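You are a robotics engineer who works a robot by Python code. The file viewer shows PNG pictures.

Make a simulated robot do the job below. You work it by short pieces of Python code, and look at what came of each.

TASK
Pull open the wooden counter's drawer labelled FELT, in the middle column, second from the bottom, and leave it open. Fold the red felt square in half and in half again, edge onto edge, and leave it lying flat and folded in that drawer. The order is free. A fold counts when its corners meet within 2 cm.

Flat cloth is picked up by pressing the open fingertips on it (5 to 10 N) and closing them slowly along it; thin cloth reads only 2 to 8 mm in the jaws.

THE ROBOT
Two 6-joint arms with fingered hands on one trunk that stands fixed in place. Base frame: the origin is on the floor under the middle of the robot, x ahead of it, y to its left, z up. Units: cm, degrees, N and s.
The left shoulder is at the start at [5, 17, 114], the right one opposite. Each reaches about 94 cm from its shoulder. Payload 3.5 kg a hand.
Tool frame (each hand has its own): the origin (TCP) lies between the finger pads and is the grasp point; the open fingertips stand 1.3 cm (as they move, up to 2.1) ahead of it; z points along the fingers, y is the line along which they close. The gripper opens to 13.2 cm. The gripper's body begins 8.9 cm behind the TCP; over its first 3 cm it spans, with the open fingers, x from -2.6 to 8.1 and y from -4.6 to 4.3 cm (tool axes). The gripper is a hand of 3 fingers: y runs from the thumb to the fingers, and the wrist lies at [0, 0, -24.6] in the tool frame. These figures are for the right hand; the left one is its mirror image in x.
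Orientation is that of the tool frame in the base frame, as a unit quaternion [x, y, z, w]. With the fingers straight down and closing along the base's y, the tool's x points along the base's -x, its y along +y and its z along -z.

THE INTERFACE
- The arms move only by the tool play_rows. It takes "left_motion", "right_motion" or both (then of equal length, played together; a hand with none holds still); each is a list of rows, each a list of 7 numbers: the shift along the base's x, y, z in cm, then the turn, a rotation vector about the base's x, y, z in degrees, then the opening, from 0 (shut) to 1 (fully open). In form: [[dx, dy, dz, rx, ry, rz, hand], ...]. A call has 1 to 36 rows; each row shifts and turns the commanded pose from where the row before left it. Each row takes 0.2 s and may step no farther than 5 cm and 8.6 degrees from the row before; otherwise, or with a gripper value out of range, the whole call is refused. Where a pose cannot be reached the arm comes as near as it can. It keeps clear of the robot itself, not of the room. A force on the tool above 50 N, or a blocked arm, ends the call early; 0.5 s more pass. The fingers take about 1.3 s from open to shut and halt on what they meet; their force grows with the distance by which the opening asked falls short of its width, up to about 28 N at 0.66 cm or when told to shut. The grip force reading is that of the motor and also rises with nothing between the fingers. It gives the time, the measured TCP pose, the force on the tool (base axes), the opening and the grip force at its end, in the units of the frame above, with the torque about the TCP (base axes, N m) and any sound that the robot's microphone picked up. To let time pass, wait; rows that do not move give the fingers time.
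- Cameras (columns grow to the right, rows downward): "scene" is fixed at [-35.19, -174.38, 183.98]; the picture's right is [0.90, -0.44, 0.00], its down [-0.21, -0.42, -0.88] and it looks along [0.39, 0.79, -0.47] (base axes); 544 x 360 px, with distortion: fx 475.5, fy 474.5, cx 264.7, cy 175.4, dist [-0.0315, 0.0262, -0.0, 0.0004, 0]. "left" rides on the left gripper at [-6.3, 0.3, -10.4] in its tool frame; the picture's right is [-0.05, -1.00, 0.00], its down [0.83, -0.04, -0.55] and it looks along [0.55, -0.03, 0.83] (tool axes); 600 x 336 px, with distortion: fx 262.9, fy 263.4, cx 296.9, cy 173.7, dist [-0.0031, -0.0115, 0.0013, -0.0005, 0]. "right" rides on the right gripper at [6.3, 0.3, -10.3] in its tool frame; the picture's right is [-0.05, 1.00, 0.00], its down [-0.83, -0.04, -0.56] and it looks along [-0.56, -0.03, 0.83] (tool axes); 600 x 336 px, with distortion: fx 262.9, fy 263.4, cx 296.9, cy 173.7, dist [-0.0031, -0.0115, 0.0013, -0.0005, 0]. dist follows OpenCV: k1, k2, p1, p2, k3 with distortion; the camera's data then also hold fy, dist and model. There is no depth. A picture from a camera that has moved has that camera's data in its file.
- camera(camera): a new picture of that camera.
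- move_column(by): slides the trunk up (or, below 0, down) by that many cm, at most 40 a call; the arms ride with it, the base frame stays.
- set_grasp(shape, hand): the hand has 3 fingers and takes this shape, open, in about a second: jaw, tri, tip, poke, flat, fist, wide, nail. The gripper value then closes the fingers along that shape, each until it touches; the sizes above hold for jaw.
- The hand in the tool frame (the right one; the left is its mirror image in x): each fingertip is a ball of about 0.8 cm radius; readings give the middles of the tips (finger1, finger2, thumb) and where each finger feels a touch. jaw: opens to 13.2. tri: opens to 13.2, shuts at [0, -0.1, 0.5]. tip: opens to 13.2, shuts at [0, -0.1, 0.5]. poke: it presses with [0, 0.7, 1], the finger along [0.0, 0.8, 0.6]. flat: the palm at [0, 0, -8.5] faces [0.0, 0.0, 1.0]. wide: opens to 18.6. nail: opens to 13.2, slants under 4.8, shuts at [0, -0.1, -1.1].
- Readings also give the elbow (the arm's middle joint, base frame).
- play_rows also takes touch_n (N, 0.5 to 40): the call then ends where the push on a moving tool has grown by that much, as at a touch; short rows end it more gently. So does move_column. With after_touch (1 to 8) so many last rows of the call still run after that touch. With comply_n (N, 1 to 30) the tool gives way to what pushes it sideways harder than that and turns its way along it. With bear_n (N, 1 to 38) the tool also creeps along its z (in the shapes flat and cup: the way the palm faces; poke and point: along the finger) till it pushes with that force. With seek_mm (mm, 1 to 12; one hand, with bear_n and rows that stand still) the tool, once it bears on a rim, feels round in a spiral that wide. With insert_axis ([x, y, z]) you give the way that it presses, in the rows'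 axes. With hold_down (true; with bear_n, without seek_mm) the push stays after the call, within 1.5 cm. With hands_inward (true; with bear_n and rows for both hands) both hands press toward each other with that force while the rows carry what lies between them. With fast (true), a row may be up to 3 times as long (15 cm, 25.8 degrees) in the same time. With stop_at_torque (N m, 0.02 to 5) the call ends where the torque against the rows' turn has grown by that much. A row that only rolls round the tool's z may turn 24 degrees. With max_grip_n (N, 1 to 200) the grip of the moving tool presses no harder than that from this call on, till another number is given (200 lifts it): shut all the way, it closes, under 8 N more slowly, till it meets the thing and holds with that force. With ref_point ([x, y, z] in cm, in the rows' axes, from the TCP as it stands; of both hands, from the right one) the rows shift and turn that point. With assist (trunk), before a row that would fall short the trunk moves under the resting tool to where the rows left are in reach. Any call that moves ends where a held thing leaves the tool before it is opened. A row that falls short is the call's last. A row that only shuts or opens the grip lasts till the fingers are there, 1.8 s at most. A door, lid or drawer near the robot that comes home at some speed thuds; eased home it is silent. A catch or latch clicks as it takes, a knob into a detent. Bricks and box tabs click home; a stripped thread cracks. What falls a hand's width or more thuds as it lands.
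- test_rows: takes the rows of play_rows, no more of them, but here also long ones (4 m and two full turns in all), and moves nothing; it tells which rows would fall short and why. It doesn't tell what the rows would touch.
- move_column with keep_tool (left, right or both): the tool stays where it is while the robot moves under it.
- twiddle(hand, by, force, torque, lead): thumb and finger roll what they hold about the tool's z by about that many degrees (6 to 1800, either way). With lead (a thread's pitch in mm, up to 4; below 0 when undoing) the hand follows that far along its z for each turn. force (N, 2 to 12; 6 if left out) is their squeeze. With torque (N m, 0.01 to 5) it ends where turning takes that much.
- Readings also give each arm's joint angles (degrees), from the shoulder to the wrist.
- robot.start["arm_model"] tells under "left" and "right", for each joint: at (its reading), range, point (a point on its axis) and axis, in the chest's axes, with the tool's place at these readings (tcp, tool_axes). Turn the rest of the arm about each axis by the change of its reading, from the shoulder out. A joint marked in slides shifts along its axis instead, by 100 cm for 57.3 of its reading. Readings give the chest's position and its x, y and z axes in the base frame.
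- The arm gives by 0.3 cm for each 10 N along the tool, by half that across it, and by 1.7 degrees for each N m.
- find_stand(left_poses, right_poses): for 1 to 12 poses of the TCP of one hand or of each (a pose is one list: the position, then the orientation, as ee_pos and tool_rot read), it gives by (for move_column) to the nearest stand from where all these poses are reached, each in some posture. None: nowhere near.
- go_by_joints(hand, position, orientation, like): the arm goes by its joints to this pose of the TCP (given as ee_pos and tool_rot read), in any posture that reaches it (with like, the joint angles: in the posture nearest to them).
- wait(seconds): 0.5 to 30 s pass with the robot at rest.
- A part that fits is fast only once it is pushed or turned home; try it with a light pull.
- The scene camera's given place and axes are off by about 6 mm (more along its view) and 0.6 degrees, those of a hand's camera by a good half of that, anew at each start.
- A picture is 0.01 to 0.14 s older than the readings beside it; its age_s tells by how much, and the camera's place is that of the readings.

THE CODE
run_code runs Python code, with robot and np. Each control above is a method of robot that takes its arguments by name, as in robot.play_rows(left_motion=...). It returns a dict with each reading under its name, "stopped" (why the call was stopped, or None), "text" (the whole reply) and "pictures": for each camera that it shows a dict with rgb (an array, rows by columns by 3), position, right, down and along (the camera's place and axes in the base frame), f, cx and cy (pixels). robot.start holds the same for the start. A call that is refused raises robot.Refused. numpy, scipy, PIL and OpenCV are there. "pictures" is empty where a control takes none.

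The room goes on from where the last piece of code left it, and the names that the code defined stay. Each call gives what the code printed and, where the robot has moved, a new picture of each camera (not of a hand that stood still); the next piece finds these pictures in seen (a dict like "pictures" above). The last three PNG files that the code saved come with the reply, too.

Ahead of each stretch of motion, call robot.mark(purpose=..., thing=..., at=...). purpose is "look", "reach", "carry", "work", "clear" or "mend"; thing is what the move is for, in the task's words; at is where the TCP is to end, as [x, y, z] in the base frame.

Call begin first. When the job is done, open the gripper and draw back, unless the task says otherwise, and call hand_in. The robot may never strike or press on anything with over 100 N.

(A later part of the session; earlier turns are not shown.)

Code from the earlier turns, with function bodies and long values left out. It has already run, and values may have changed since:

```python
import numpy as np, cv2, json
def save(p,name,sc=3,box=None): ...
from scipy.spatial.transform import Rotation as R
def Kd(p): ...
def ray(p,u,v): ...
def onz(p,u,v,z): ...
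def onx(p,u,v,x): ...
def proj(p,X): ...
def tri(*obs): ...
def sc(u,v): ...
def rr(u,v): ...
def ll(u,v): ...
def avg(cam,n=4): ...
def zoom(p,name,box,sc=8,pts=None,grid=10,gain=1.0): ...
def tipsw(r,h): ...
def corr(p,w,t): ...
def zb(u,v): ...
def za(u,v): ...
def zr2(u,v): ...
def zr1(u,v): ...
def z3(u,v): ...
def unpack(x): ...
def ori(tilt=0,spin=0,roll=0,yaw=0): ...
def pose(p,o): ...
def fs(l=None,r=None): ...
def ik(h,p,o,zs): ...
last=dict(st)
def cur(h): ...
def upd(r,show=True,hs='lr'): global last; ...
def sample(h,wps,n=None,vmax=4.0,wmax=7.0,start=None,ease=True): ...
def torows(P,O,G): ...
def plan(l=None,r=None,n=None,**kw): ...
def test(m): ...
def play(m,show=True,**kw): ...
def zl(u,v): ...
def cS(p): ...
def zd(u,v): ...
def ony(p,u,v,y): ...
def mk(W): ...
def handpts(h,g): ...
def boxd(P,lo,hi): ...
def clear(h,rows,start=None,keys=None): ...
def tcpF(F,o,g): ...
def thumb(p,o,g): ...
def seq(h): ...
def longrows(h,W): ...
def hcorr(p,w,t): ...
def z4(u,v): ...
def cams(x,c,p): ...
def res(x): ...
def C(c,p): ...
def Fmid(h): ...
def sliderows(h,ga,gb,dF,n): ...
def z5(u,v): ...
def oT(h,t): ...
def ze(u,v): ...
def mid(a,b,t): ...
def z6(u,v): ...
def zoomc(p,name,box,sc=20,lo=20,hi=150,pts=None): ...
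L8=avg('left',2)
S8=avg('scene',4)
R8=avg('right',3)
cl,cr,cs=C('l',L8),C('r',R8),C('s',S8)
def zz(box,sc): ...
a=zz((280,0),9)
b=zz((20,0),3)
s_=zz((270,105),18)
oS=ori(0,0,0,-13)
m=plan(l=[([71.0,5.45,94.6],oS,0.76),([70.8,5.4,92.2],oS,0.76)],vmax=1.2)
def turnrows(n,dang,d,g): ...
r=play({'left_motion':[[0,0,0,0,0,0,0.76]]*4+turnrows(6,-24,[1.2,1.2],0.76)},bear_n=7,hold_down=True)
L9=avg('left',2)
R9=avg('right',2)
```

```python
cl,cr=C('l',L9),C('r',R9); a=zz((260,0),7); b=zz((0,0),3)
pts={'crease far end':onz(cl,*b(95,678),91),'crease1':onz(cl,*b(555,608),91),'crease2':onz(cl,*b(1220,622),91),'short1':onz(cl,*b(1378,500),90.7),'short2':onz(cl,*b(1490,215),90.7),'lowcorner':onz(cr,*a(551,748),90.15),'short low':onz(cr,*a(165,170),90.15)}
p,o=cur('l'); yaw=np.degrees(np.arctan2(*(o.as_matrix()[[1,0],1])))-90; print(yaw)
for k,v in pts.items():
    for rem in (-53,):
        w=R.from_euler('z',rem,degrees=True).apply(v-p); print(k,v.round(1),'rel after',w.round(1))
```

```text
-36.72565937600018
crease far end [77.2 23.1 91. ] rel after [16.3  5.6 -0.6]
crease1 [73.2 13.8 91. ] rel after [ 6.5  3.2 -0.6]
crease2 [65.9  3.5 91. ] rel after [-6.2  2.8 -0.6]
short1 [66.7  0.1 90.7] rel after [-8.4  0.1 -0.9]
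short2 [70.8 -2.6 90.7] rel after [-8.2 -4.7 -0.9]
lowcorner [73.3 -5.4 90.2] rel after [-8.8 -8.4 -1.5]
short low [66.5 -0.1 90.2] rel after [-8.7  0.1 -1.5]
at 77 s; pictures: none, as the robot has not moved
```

```python
p,o=cur('l'); d=np.array([73.5,8.5])-p[:2]
m={'left_motion':turnrows(11,-53,d,0.76)}
print(robot.test_rows(**m)['text'])
robot.mark(purpose="work",thing="turn the half-folded red felt square",at=[73.5,8.5,91.7])
r=play(m,bear_n=7)
print(tipsw(last,'left').round(2))
L10=avg('left',2);R10=avg('right',2);S10=avg('scene',3); zoomc(R10,'a.png',(200,0,460,150),5,lo=30,hi=190); zoomc(S10,'b.png',(270,105,350,160),16)
```

```text
every row is in reach
left fingertips at the last pose, as now bent (base frame): [[79.4, 7.3, 90.7], [79.4, 9.7, 90.6], [67.7, 8.5, 90.7]]
t 79.9 stopped: None
  l [73.65, 8.57, 91.54] [0.707, 0.708, 0.0, 0.001] F [-0.5, -0.4, 7.5] T [0.01, 0.05, 0.13] open 8.78 grip 0.4 
     tips [[-1.2, 5.22, 0.49], [1.19, 5.23, 0.5], [0.01, -5.29, 0.43]] J [-7.0, 91.9, 0.0, 15.5, 0.2, -91.8, 7.1]
   | left joints allow a turn about the tool's z of: [180.0, -160.0]
   | chest position: [0.13, 0.03, 113.84]
[[78.87  7.38 91.06]
 [78.88  9.77 91.05]
 [68.36  8.57 91.1 ]]
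at 80 s; pictures: scene, left, a.png, b.png
```

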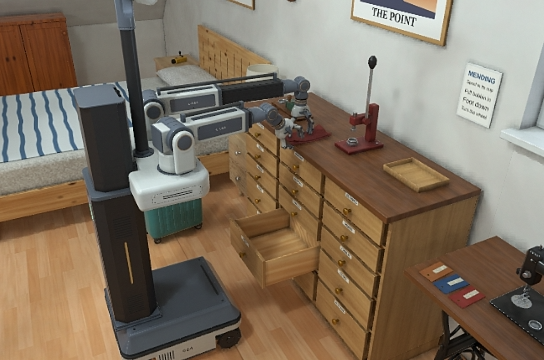

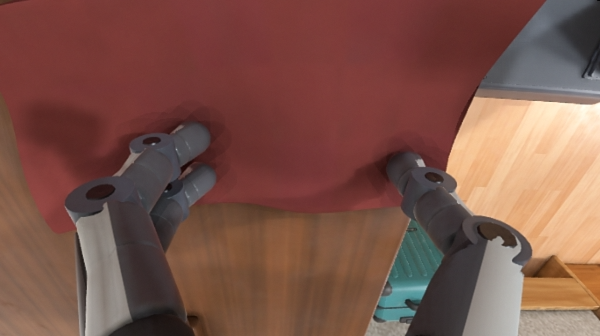

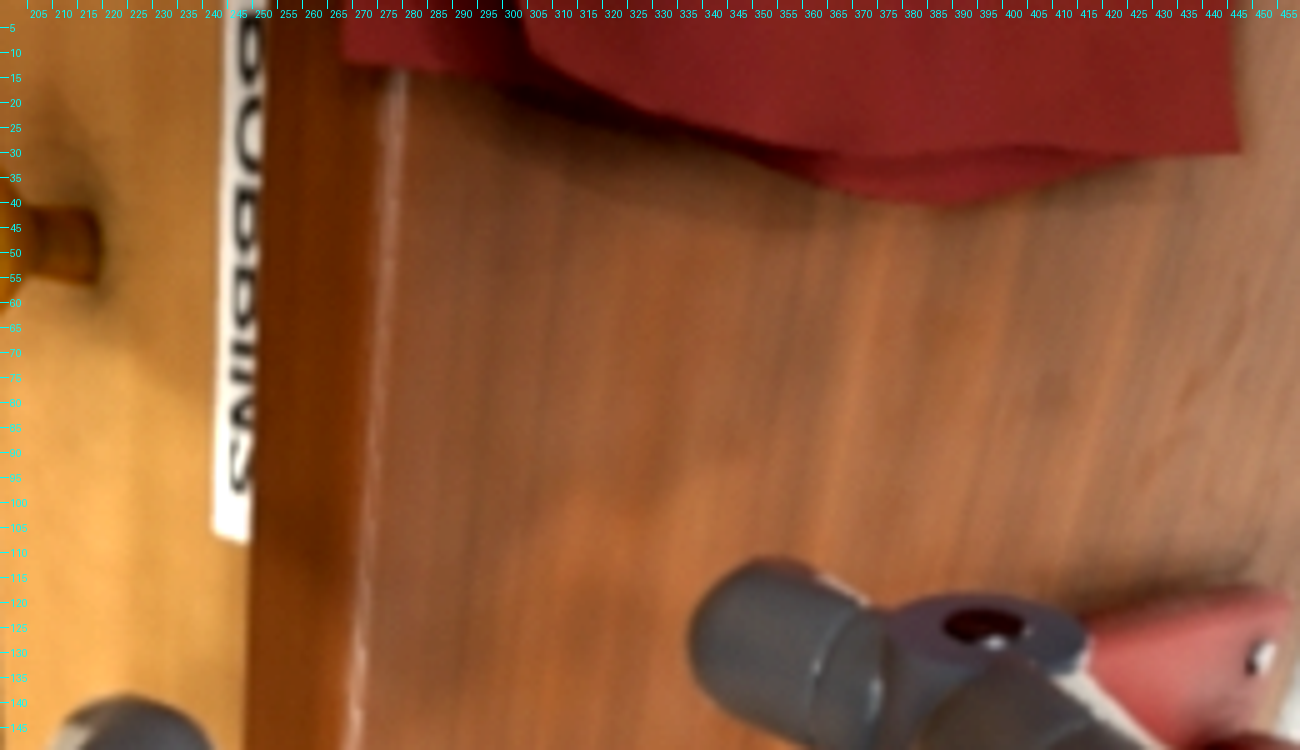

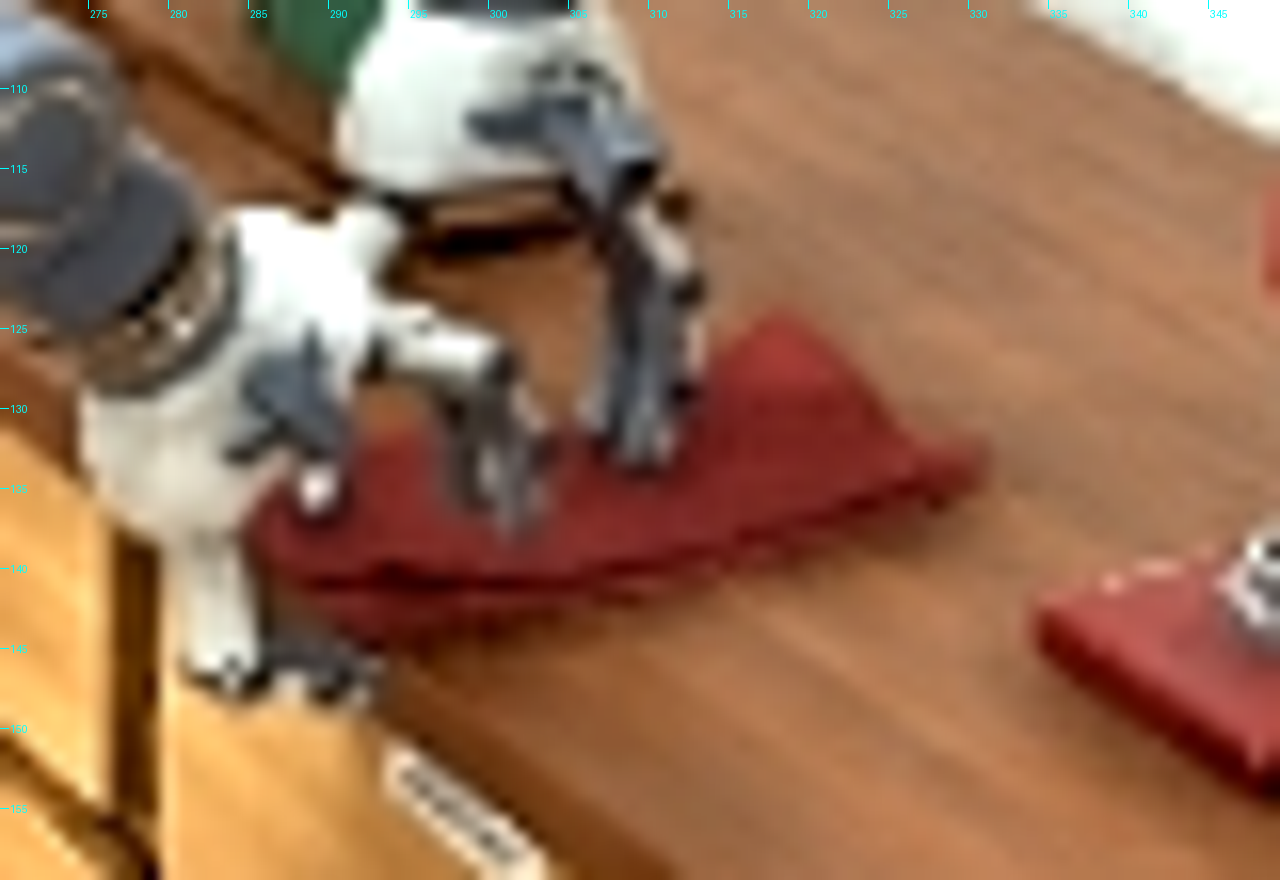

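```python
p,o=cur('l')
robot.mark(purpose="clear",thing="half-folded red felt square",at=[75,11,99])
m=plan(l=[(p+[0,0,3],o,0.68),([75,11,99],ori(5,90,0,0),0.68)],vmax=2.0)
test(m); r=play(m)
L11=avg('left',2);R11=avg('right',2);S11=avg('scene',4); zoomc(R11,'a.png',(200,0,460,150),5,lo=30,hi=190); zoomc(S11,'b.png',(270,105,350,160),16); zoomc(L11,'c.png',(60,0,540,200),3,lo=30,hi=190)
```

```text
left_motion 7 max step 1.5 1.29
every row is in reach
left fingertips at the last pose, as now bent (base frame): [[80.2, 9.8, 98.6], [80.2, 12.2, 98.6], [69.7, 11.0, 97.8]]
t 81.9 stopped: None
  l [74.94, 10.95, 98.7] [0.707, 0.706, 0.029, 0.028] F [-0.7, -0.2, 0.3] T [-0.04, -0.02, -0.04] open 8.96 grip 0.2 
     tips [[-1.18, 5.32, 0.48], [1.19, 5.23, 0.5], [-0.02, -5.4, 0.49]] J [-5.0, 97.9, 0.0, 15.3, -0.4, -93.2, 4.8]
   | left joints allow a turn about the tool's z of: [170.0, -160.0]
   | chest position: [0.18, -0.04, 113.9]
at 82 s; pictures: scene, left, a.png, b.png, c.png
```

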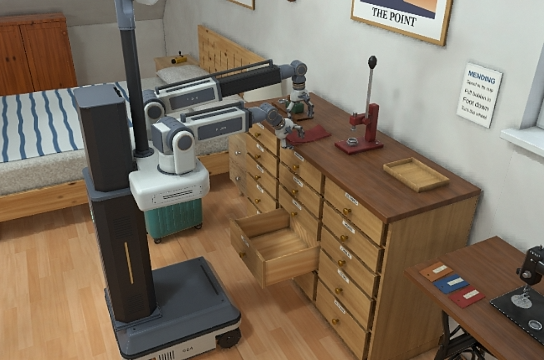

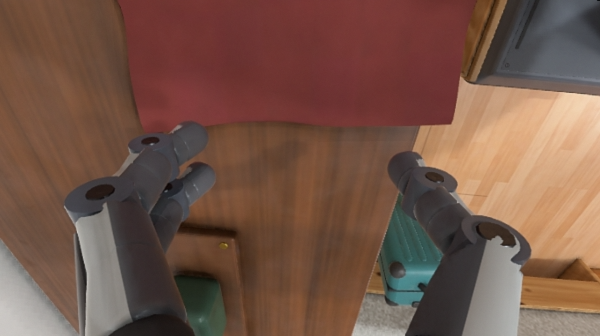

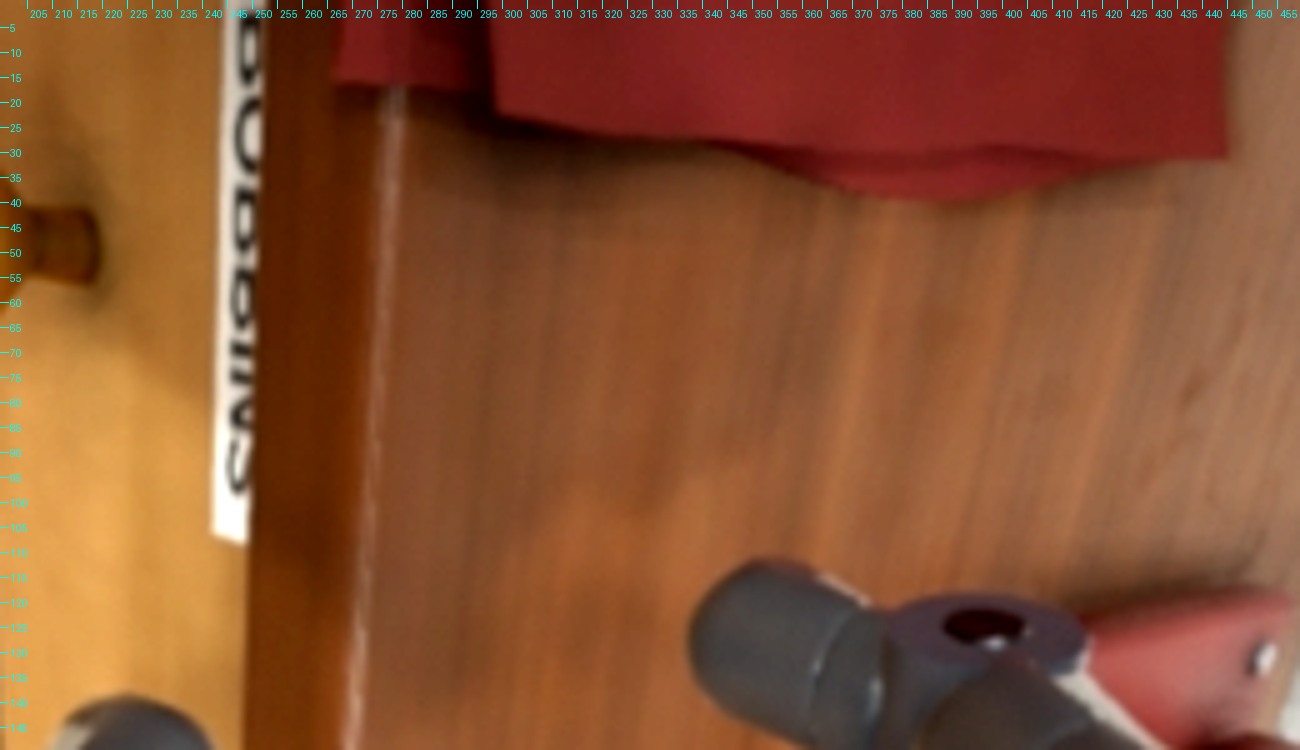

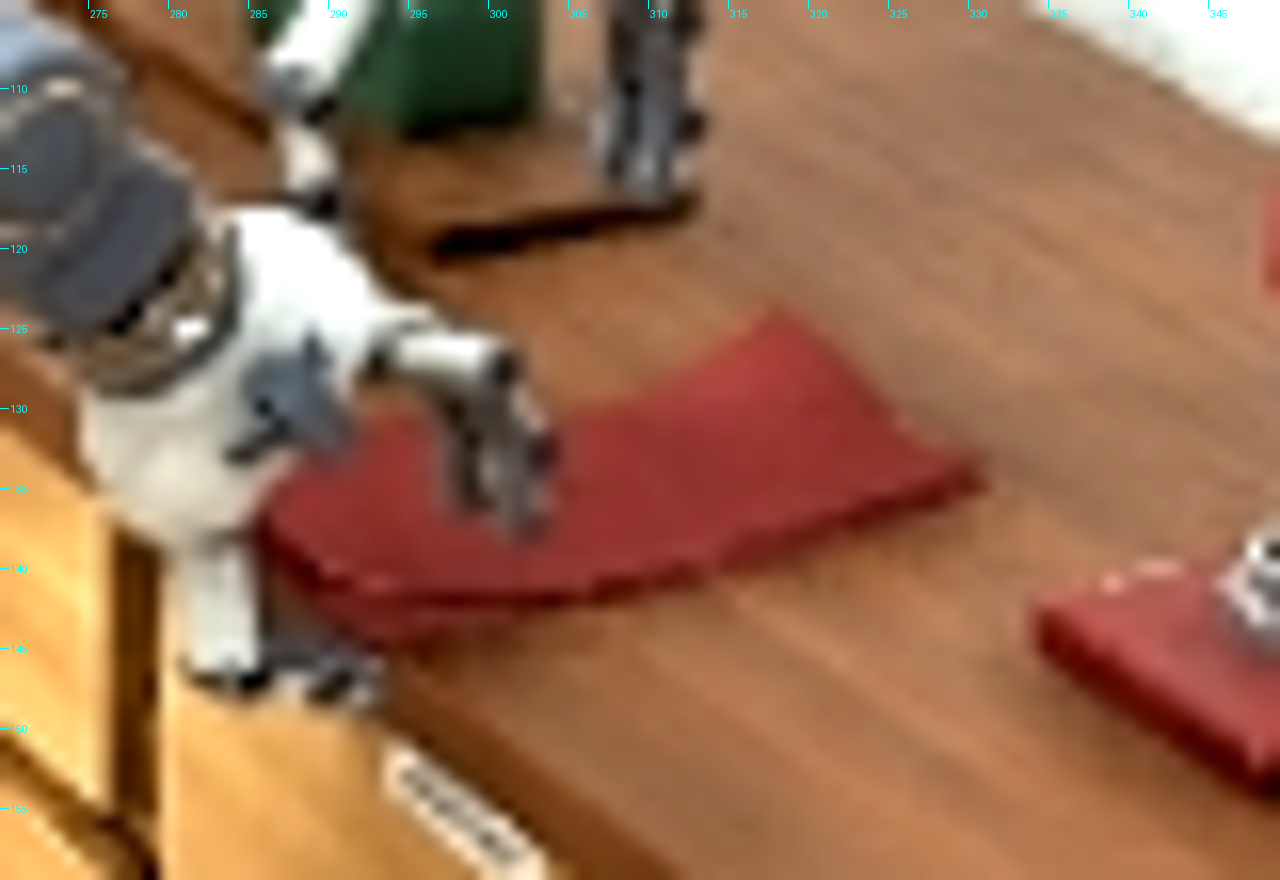

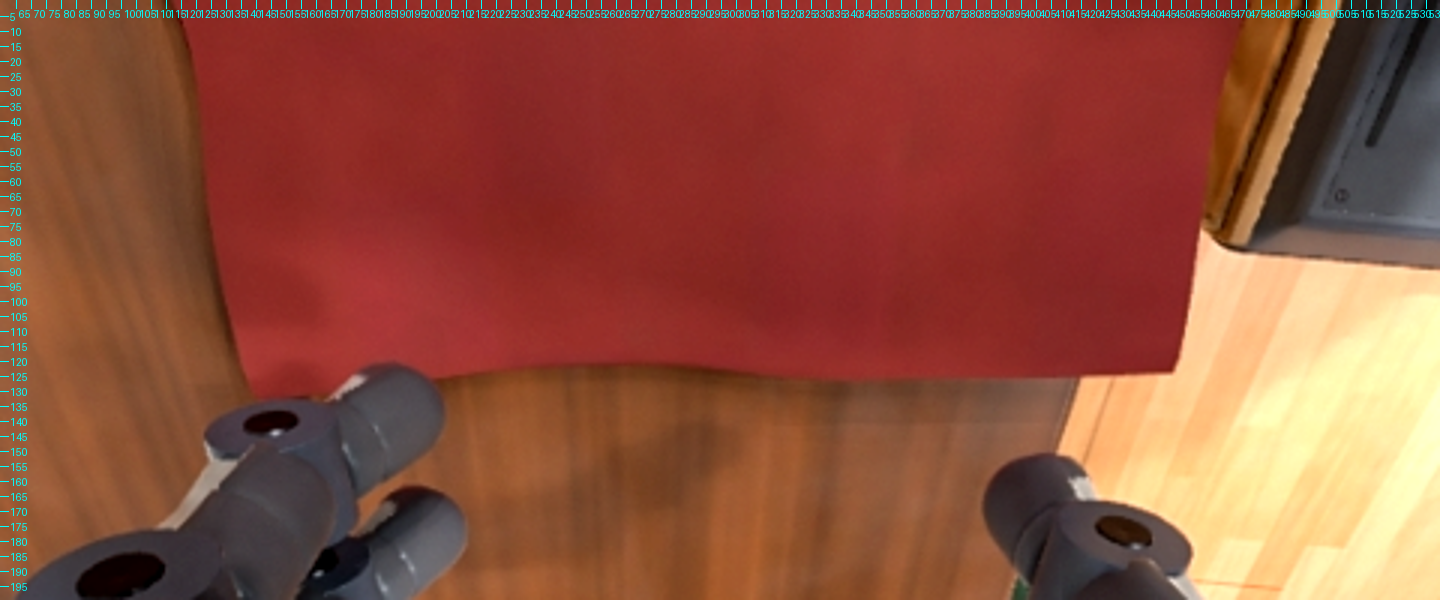

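```python
cl,cr,cs=C('l',L11),C('r',R11),C('s',S11); a=zz((200,0),5); s_=zz((270,105),16); b=zz((60,0),3)
print('crease far end',tri((cl,*b(254,400)),(cs,*s_(775,308))))
print('crease near end',[onz(cl,*b(1175,372),z).round(1) for z in (91,92,93)])
for q in [(440,377),(630,364),(850,380),(1080,376)]:
    print('crease',[onz(cl,*b(*q),z).round(1) for z in (91,92,93)],[proj(cs,onz(cl,*b(*q),z))[0].round(1) for z in (91,92,93)])
print('near low corner',onz(cr,*a(335,85),90.15).round(1),onz(cs,*s_(370,645),90.15).round(1))
print('near up corner',tri((cr,*a(497,113)),(cs,*s_(335,592))),[onz(cr,*a(497,113),z).round(1) for z in (91,91.5,92)])
print('far up corner',tri((cr,*a(1228,160)),(cs,*s_(975,462))),'far low',onz(cs,*s_(990,487),90.15).round(1))
print('short edge near',[onz(cl,*b(*q),91).round(1) for q in [(1240,5),(1200,230)]],'far',[onz(cl,*b(*q),91).round(1) for q in [(182,5),(215,250)]])
print('free edge',[onz(cr,*a(*q),90.2).round(1) for q in [(720,143),(940,200),(1130,165)]])
```

```text
crease far end (array([87.61, 13.8 , 91.7 ]), [0.23, 0.23])
crease near end [array([64.7, 11.3, 91. ]), array([65.2, 11. , 92. ]), array([65.7, 10.6, 93. ])]
crease [array([83., 13., 91.]), array([82.6, 12.6, 92. ]), array([82.1, 12.1, 93. ])] [array([311.3, 126.9]), array([311.1, 125.5]), array([310.9, 124.1])]
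crease [array([78. , 12.3, 91. ]), array([77.8, 11.8, 92. ]), array([77.6, 11.4, 93. ])] [array([303.3, 129.1]), array([303.5, 127.6]), array([303.8, 126.1])]
crease [array([72.4, 12.2, 91. ]), array([72.5, 11.8, 92. ]), array([72.6, 11.4, 93. ])] [array([293.5, 131. ]), array([294.2, 129.4]), array([294.9, 127.8])]
crease [array([66.9, 11.6, 91. ]), array([67.3, 11.3, 92. ]), array([67.7, 10.9, 93. ])] [array([284.1, 133.4]), array([285.3, 131.6]), array([286.5, 129.9])]
near low corner [65.3  0.1 90.2] [65.1 -0.  90.2]
near up corner (array([64.42, -0.2 , 92.68]), [0.8, 0.8]) [array([67.1,  0. , 91. ]), array([66.6, -0. , 91.5]), array([66.1, -0.1, 92. ])]
far up corner (array([87.39,  2.12, 91.3 ]), [0.33, 0.33]) far low [87.8  1.9 90.2]
short edge near [array([66.1,  3.9, 91. ]), array([65.3,  8.1, 91. ])] far [array([87.5,  5. , 91. ]), array([88.3, 10.1, 91. ])]
free edge [array([72.3,  0.4, 90.2]), array([78.7,  0.4, 90.2]), array([86. ,  1.9, 90.2])]
at 82 s; pictures: none, as the robot has not moved
```

```python
oG2=ori(50,90,0,9); g1=0.19
oL=ori(15,0,-22,0); pL=np.array([75,22.5,101])
hv=tcpF([66.2,5.1,94.2],oG2,g1)
m=plan(l=[([75,18,101],ori(10,50,-10,0),0.62),(pL,oL,0.55)],r=[([63.8,-3,94.5],ori(46,90,0,12),0.3),(hv,oG2,g1)],vmax=2.2,wmax=6.5)
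test(m); print(clear('l',m['left_motion'])[0],clear('r',m['right_motion'])[0]); print(ik('r',hv,oG2,114),ik('l',pL,oL,114))
```

```text
left_motion 20 max step 1.11 5.66
right_motion 20 max step 0.67 0.68
every row is in reach
left fingertips at the last pose, as now bent (base frame): [[76.3, 27.4, 98.8], [74.0, 27.1, 98.3], [75.2, 17.4, 102.6]]
right fingertips at the last pose, as now bent (base frame): [[66.6, 6.4, 95.0], [67.0, 4.0, 95.0], [62.6, 4.5, 90.2]]
{'mill': (4.3, 13)} {'top': (2.0, 19), 'body': (4.1, 18)}
{'L': np.float64(45.3), 'el': np.float64(-6.6), 'yaw': np.float64(24.7), 'bend': np.float64(36.3)} {'L': np.float64(65.9), 'el': np.float64(7.9), 'yaw': np.float64(12.7), 'bend': np.float64(87.3)}
at 82 s; pictures: scene
```

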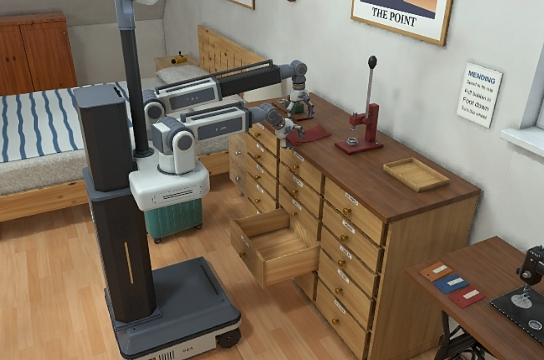

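```python
robot.mark(purpose="reach",thing="short edge of the half-folded red felt square",at=[float(a) for a in hv])
r=play(m)
L12=avg('left',2);R12=avg('right',2); zoomc(R12,'a.png',(170,0,490,300),4,lo=20,hi=200); zoomc(L12,'b.png',(250,0,600,250),4,lo=20,hi=200)
print(tipsw(last,'right').round(2))
```

```text
t 86.4 stopped: None
  l [75.07, 22.52, 100.91] [-0.025, 0.974, -0.187, 0.128] F [0.5, 0.0, -0.5] T [0.02, -0.01, 0.05] open 7.28 grip 0.1 
     tips [[-1.15, 4.37, 0.5], [1.14, 4.39, 0.5], [0.07, -4.59, 0.4]] J [12.7, 98.1, 0.0, 13.6, 23.9, -87.2, 81.4]
  r [64.44, 4.91, 93.0] [0.586, 0.691, 0.32, 0.276] F [-0.8, 0.3, 1.0] T [-0.01, -0.03, -0.02] open 2.57 grip 0.0 
     tips [[1.14, 2.04, 0.47], [-1.25, 2.1, 0.55], [0.01, -2.24, 0.36]] J [-24.8, 83.6, 0.0, 1.8, -20.6, -36.5, 26.7]
   | left joints allow a turn about the tool's z of: [250.0, -90.0]
   | right joints allow a turn about the tool's z of: [140.0, -200.0]
   | chest position: [0.18, 0.01, 113.9]
[[65.91  6.31 94.25]
 [66.39  3.97 94.26]
 [63.29  4.72 91.05]]
at 86 s; pictures: scene, right, left, a.png, b.png
```

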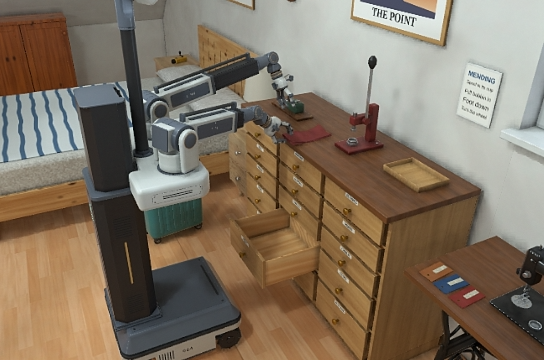

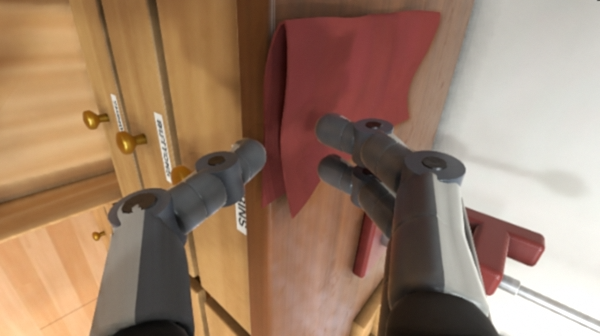

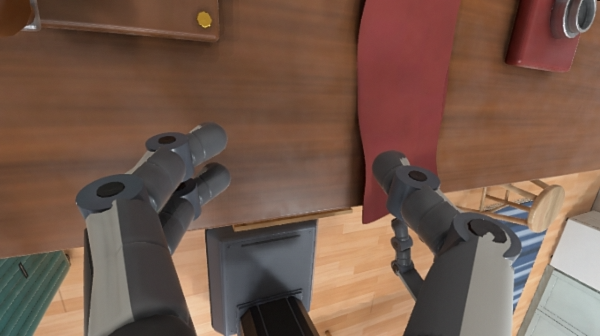

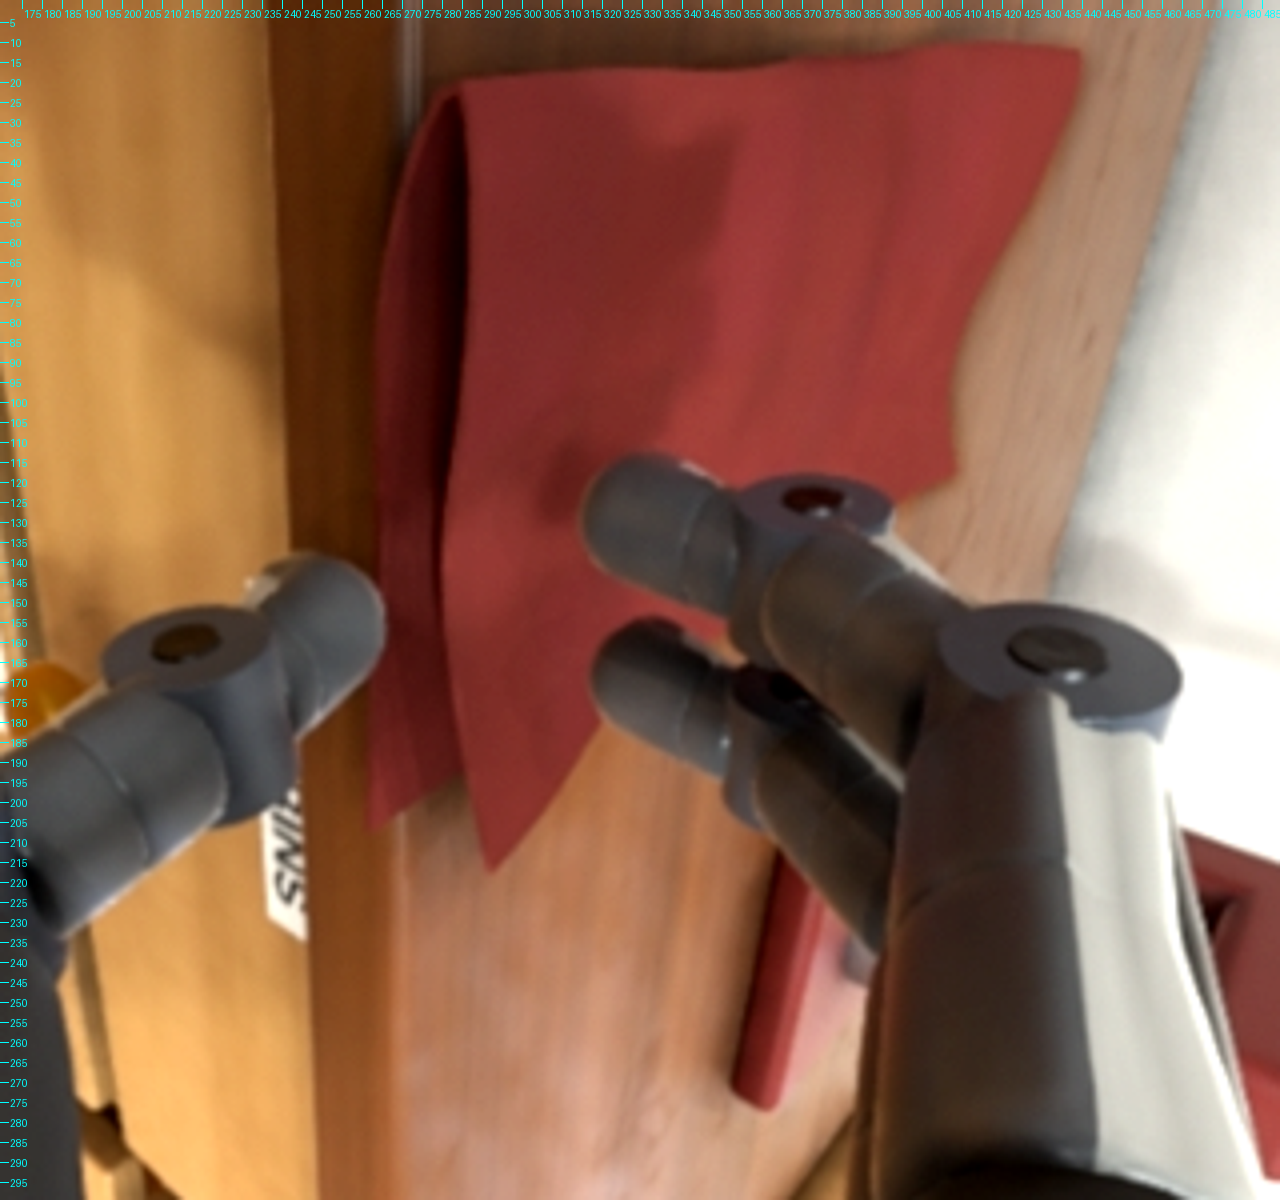

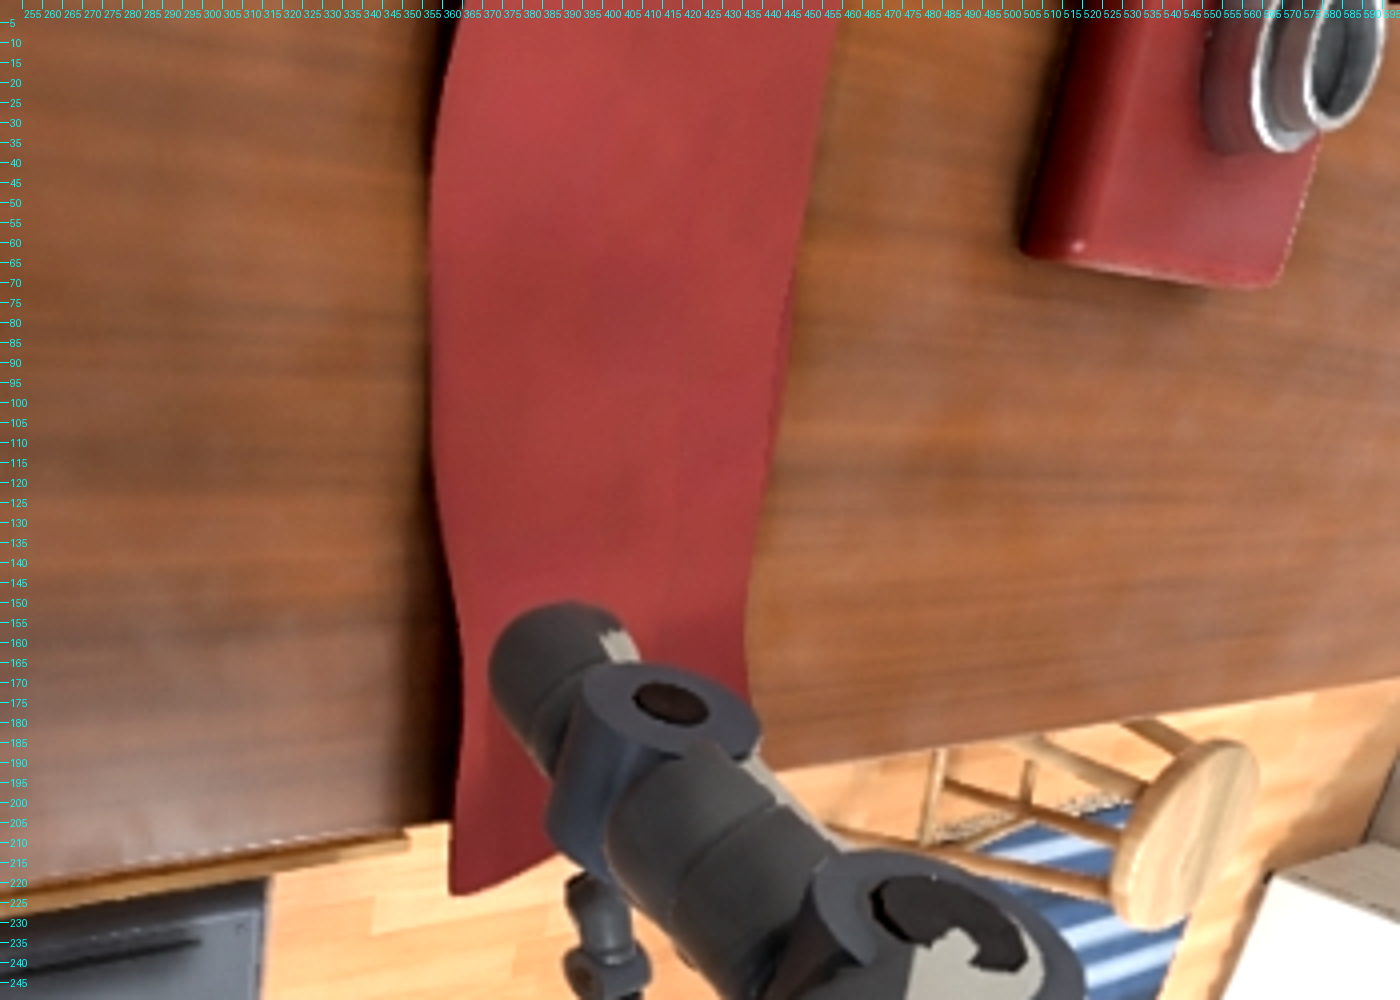

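```python
c2=C('r',R12); a2=zz((170,0),4); cl2=C('l',L12); b2=zz((250,0),4)
print('upper corner',tri((c2,*a2(494,874)),(cr,*a(497,113))))
print('lower corner',tri((c2,*a2(371,829)),(cr,*a(335,85))))
print('crease end',tri((c2,*a2(455,88)),(cl2,*b2(452,893)),(cl,*b(1175,372))))
print('far up corner',tri((c2,*a2(958,472)),(cr,*a(1228,160))))
print('far crease',tri((c2,*a2(1080,48)),(cl,*b(254,400))))
print('lower edge',[onz(c2,*a2(*q),90.15).round(1) for q in [(378,300),(376,450),(370,700)]])
print('upper edge',[[onz(c2,*a2(*q),z).round(1) for q in [(468,300),(450,470),(443,580),(460,750)]] for z in (90.6,91.2)])
```

```text
upper corner (array([66.18, -0.09, 92.07]), [0.08, 0.08])
lower corner (array([65.52,  0.09, 89.98]), [0.07, 0.07])
crease end (array([65.12, 10.82, 91.95]), [0.17, 0.05, 0.18])
far up corner (array([88.88,  2.37, 91.08]), [0.02, 0.02])
far crease (array([87.63, 13.49, 91.96]), [0.14, 0.14])
lower edge [array([65.6,  8.3, 90.2]), array([65.6,  6.4, 90.2]), array([65.4,  2.6, 90.2])]
upper edge [[array([66.9,  8.3, 90.6]), array([66.6,  6. , 90.6]), array([66.5,  4.4, 90.6]), array([67. ,  1.2, 90.6])], [array([66.2,  8.4, 91.2]), array([65.9,  6.3, 91.2]), array([65.9,  4.7, 91.2]), array([66.4,  1.8, 91.2])]]
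at 86 s; pictures: none, as the robot has not moved
```

```python
g1=0.27
tg=tcpF([68.3,5.2,91.75],oG2,g1)
robot.mark(purpose="reach",thing="short edge of the half-folded red felt square",at=[65.2,5.0,90.8])
p=cur('r')[0]; d=tg-p; 
rows=[[d[0]*fx,d[1]*fx,d[2]*fz,0,0,0,g] for fx,fz,g in ((.1,.25,.23),(.2,.3,g1),(.35,.3,g1),(.35,.15,g1))]+[[0,0,-0.12,0,0,0,g1]]*8
rows=[[float(x) for x in r_] for r_ in rows]
print(clear('r',rows)[1]['top'])
r=play({'right_motion':rows},touch_n=3)
print(tipsw(last,'right').round(2))
```

```text
[1.8, 1.5, 0.9, 0.2, 0.2, 0.2, 0.2, 0.2, 0.2, 0.2, 0.3, 0.3]
t 90.1 stopped: stopped in row 12 (right hand): the force on the tool changed by as much as was asked; the commanded pose now lies on the row's line, as far along as the tool got
  r [66.53, 4.69, 89.38] [0.585, 0.691, 0.321, 0.276] F [0.7, 0.2, 2.1] T [0.0, -0.05, 0.0] open 3.66 grip 0.0 
     tips [[1.3, 2.61, 0.47], [-1.21, 2.7, 0.57], [0.03, -2.64, 0.41]] J [-23.8, 79.5, 0.0, 3.1, -21.6, -32.1, 27.7]
   | right joints allow a turn about the tool's z of: [140.0, -200.0]
   | chest position: [0.17, 0.0, 113.9]
   | stopped in row 12 (right hand): the force on the tool changed by as much as was asked; the commanded pose now lies on the row's line, as far along as the tool got
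[[68.32  6.31 91.07]
 [68.86  3.86 91.09]
 [65.17  4.48 87.09]]
at 90 s; pictures: scene, right
```

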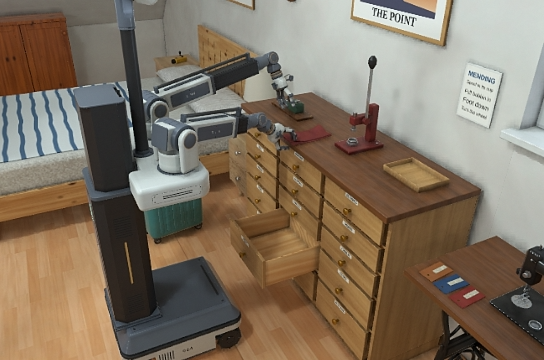

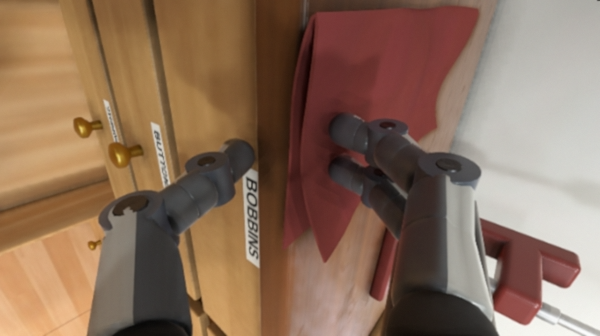

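```python
rows=[[0,0,-0.13,0,0,0,g1]]+sliderows('r',g1,0.135,[-1.7,0,0],5)+sliderows('r',0.135,0.06,[-0.8,0,0],3)+sliderows('r',0.06,0,[-0.25,0,0.25],2)+[[0,0,0,0,0,0,0]]*3
r=play({'right_motion':rows},max_grip_n=10)
print(tipsw(last,'right').round(2))
R13=avg('right',2); zoomc(R13,'a.png',(170,0,490,300),4,lo=20,hi=200)
```

```text
t 93.0 stopped: None
  r [64.67, 5.0, 90.88] [0.586, 0.691, 0.321, 0.275] F [-0.5, -0.3, 0.4] T [0.0, 0.03, -0.03] open 0.92 grip 9.7 
     tips [[1.16, 1.02, 0.35], [-1.15, 0.9, 0.29], [-0.04, -0.81, 0.2]] J [-24.9, 81.1, 0.0, 2.1, -21.9, -34.1, 28.4]
   | right joints allow a turn about the tool's z of: [140.0, -200.0]
   | chest position: [0.18, 0.0, 113.9]
[[65.39  6.3  91.43]
 [65.65  4.   91.39]
 [64.31  4.9  90.13]]
at 93 s; pictures: scene, right, a.png
```

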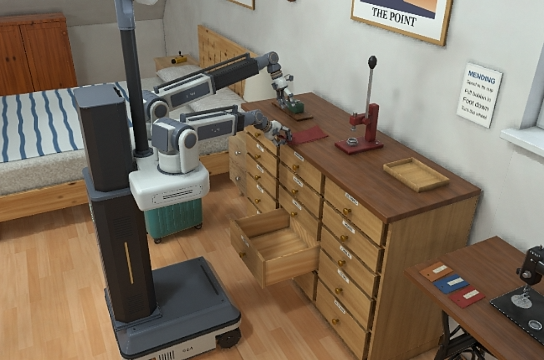

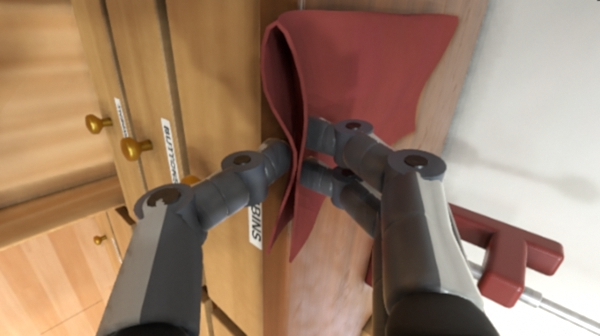

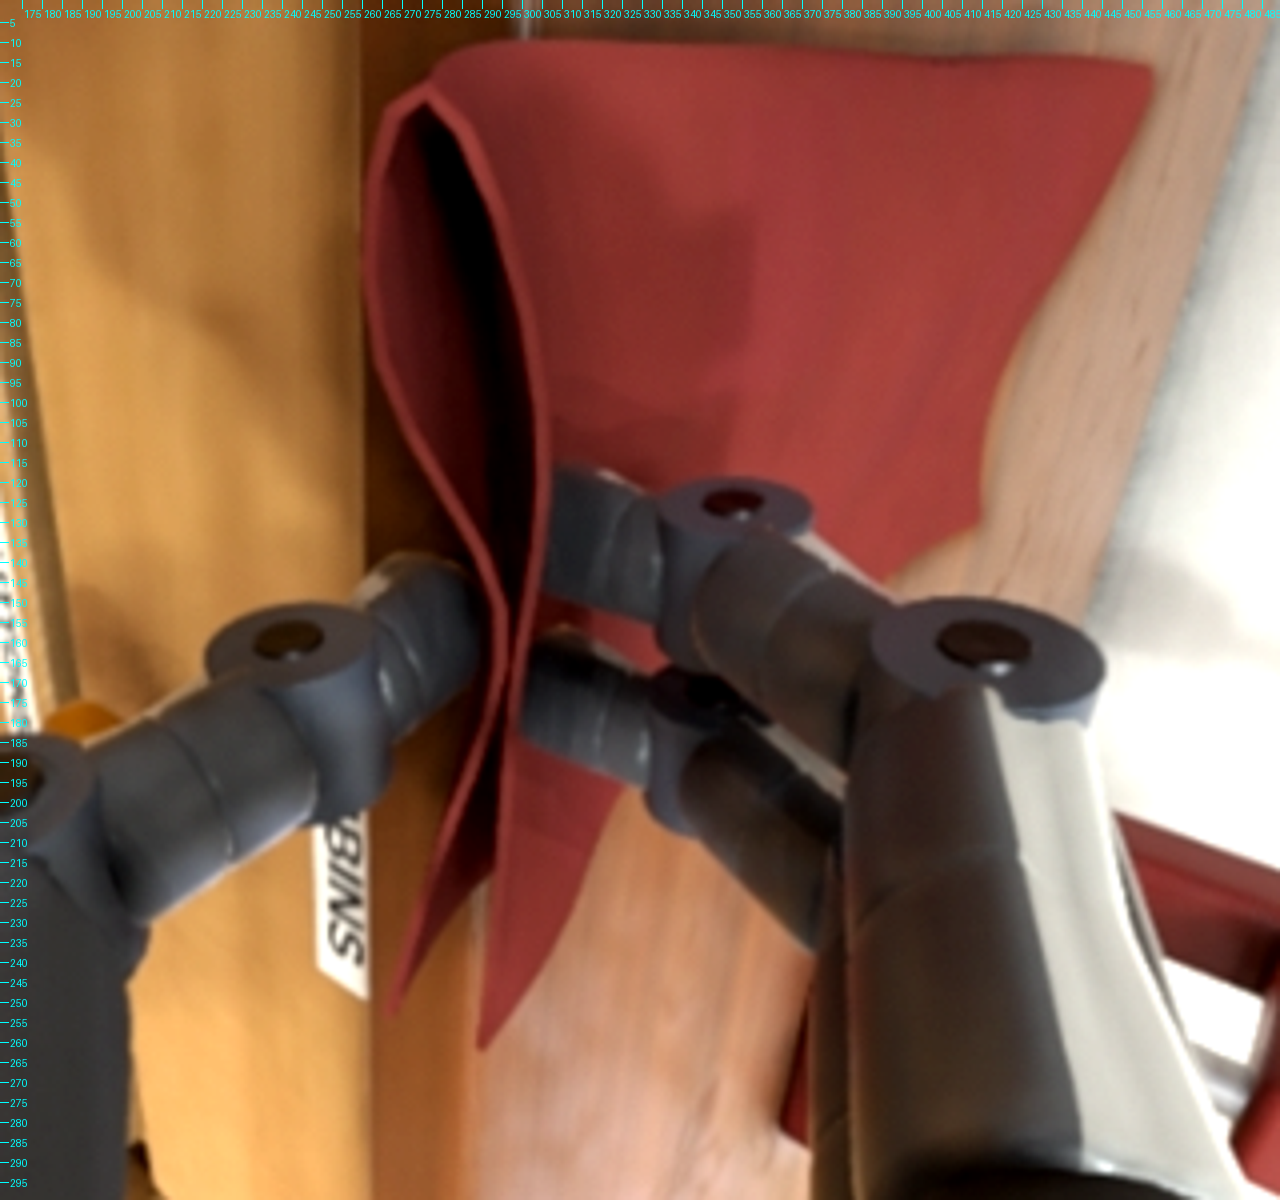

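```python
robot.mark(purpose="work",thing="second fold of the red felt square",at=[62.8,4.8,102])
m=plan(r=[([64.3,5,94.5],ori(43,90,0,8),0),([62.8,4.8,102],ori(24,90,0,6),0)],vmax=1.4)
test(m); r=play(m)
L14=avg('left',2);R14=avg('right',2);S14=avg('scene',3); zoomc(S14,'a.png',(265,100,345,160),16); zoomc(L14,'b.png',(250,0,600,336),3,lo=20,hi=200);zoomc(R14,'c.png',(170,0,490,300),4,lo=20,hi=200)
```

```text
right_motion 12 max step 1.1 2.75
every row is in reach
right fingertips at the last pose, as now bent (base frame): [[63.9, 6.1, 102.1], [63.9, 3.7, 102.1], [62.2, 4.7, 101.5]]
t 95.9 stopped: None
  r [62.85, 4.73, 102.04] [0.655, 0.727, 0.153, 0.139] F [-0.1, -0.3, 0.4] T [-0.02, -0.01, 0.03] open 0.92 grip 10.1 
     tips [[1.17, 0.93, 0.35], [-1.24, 0.94, 0.4], [-0.04, -0.81, 0.2]] J [-23.5, 101.7, 0.0, 6.5, -7.2, -78.8, 17.5]
   | right joints allow a turn about the tool's z of: [150.0, -190.0]
   | chest position: [0.19, 0.01, 113.9]
at 96 s; pictures: scene, right, a.png, b.png, c.png
```

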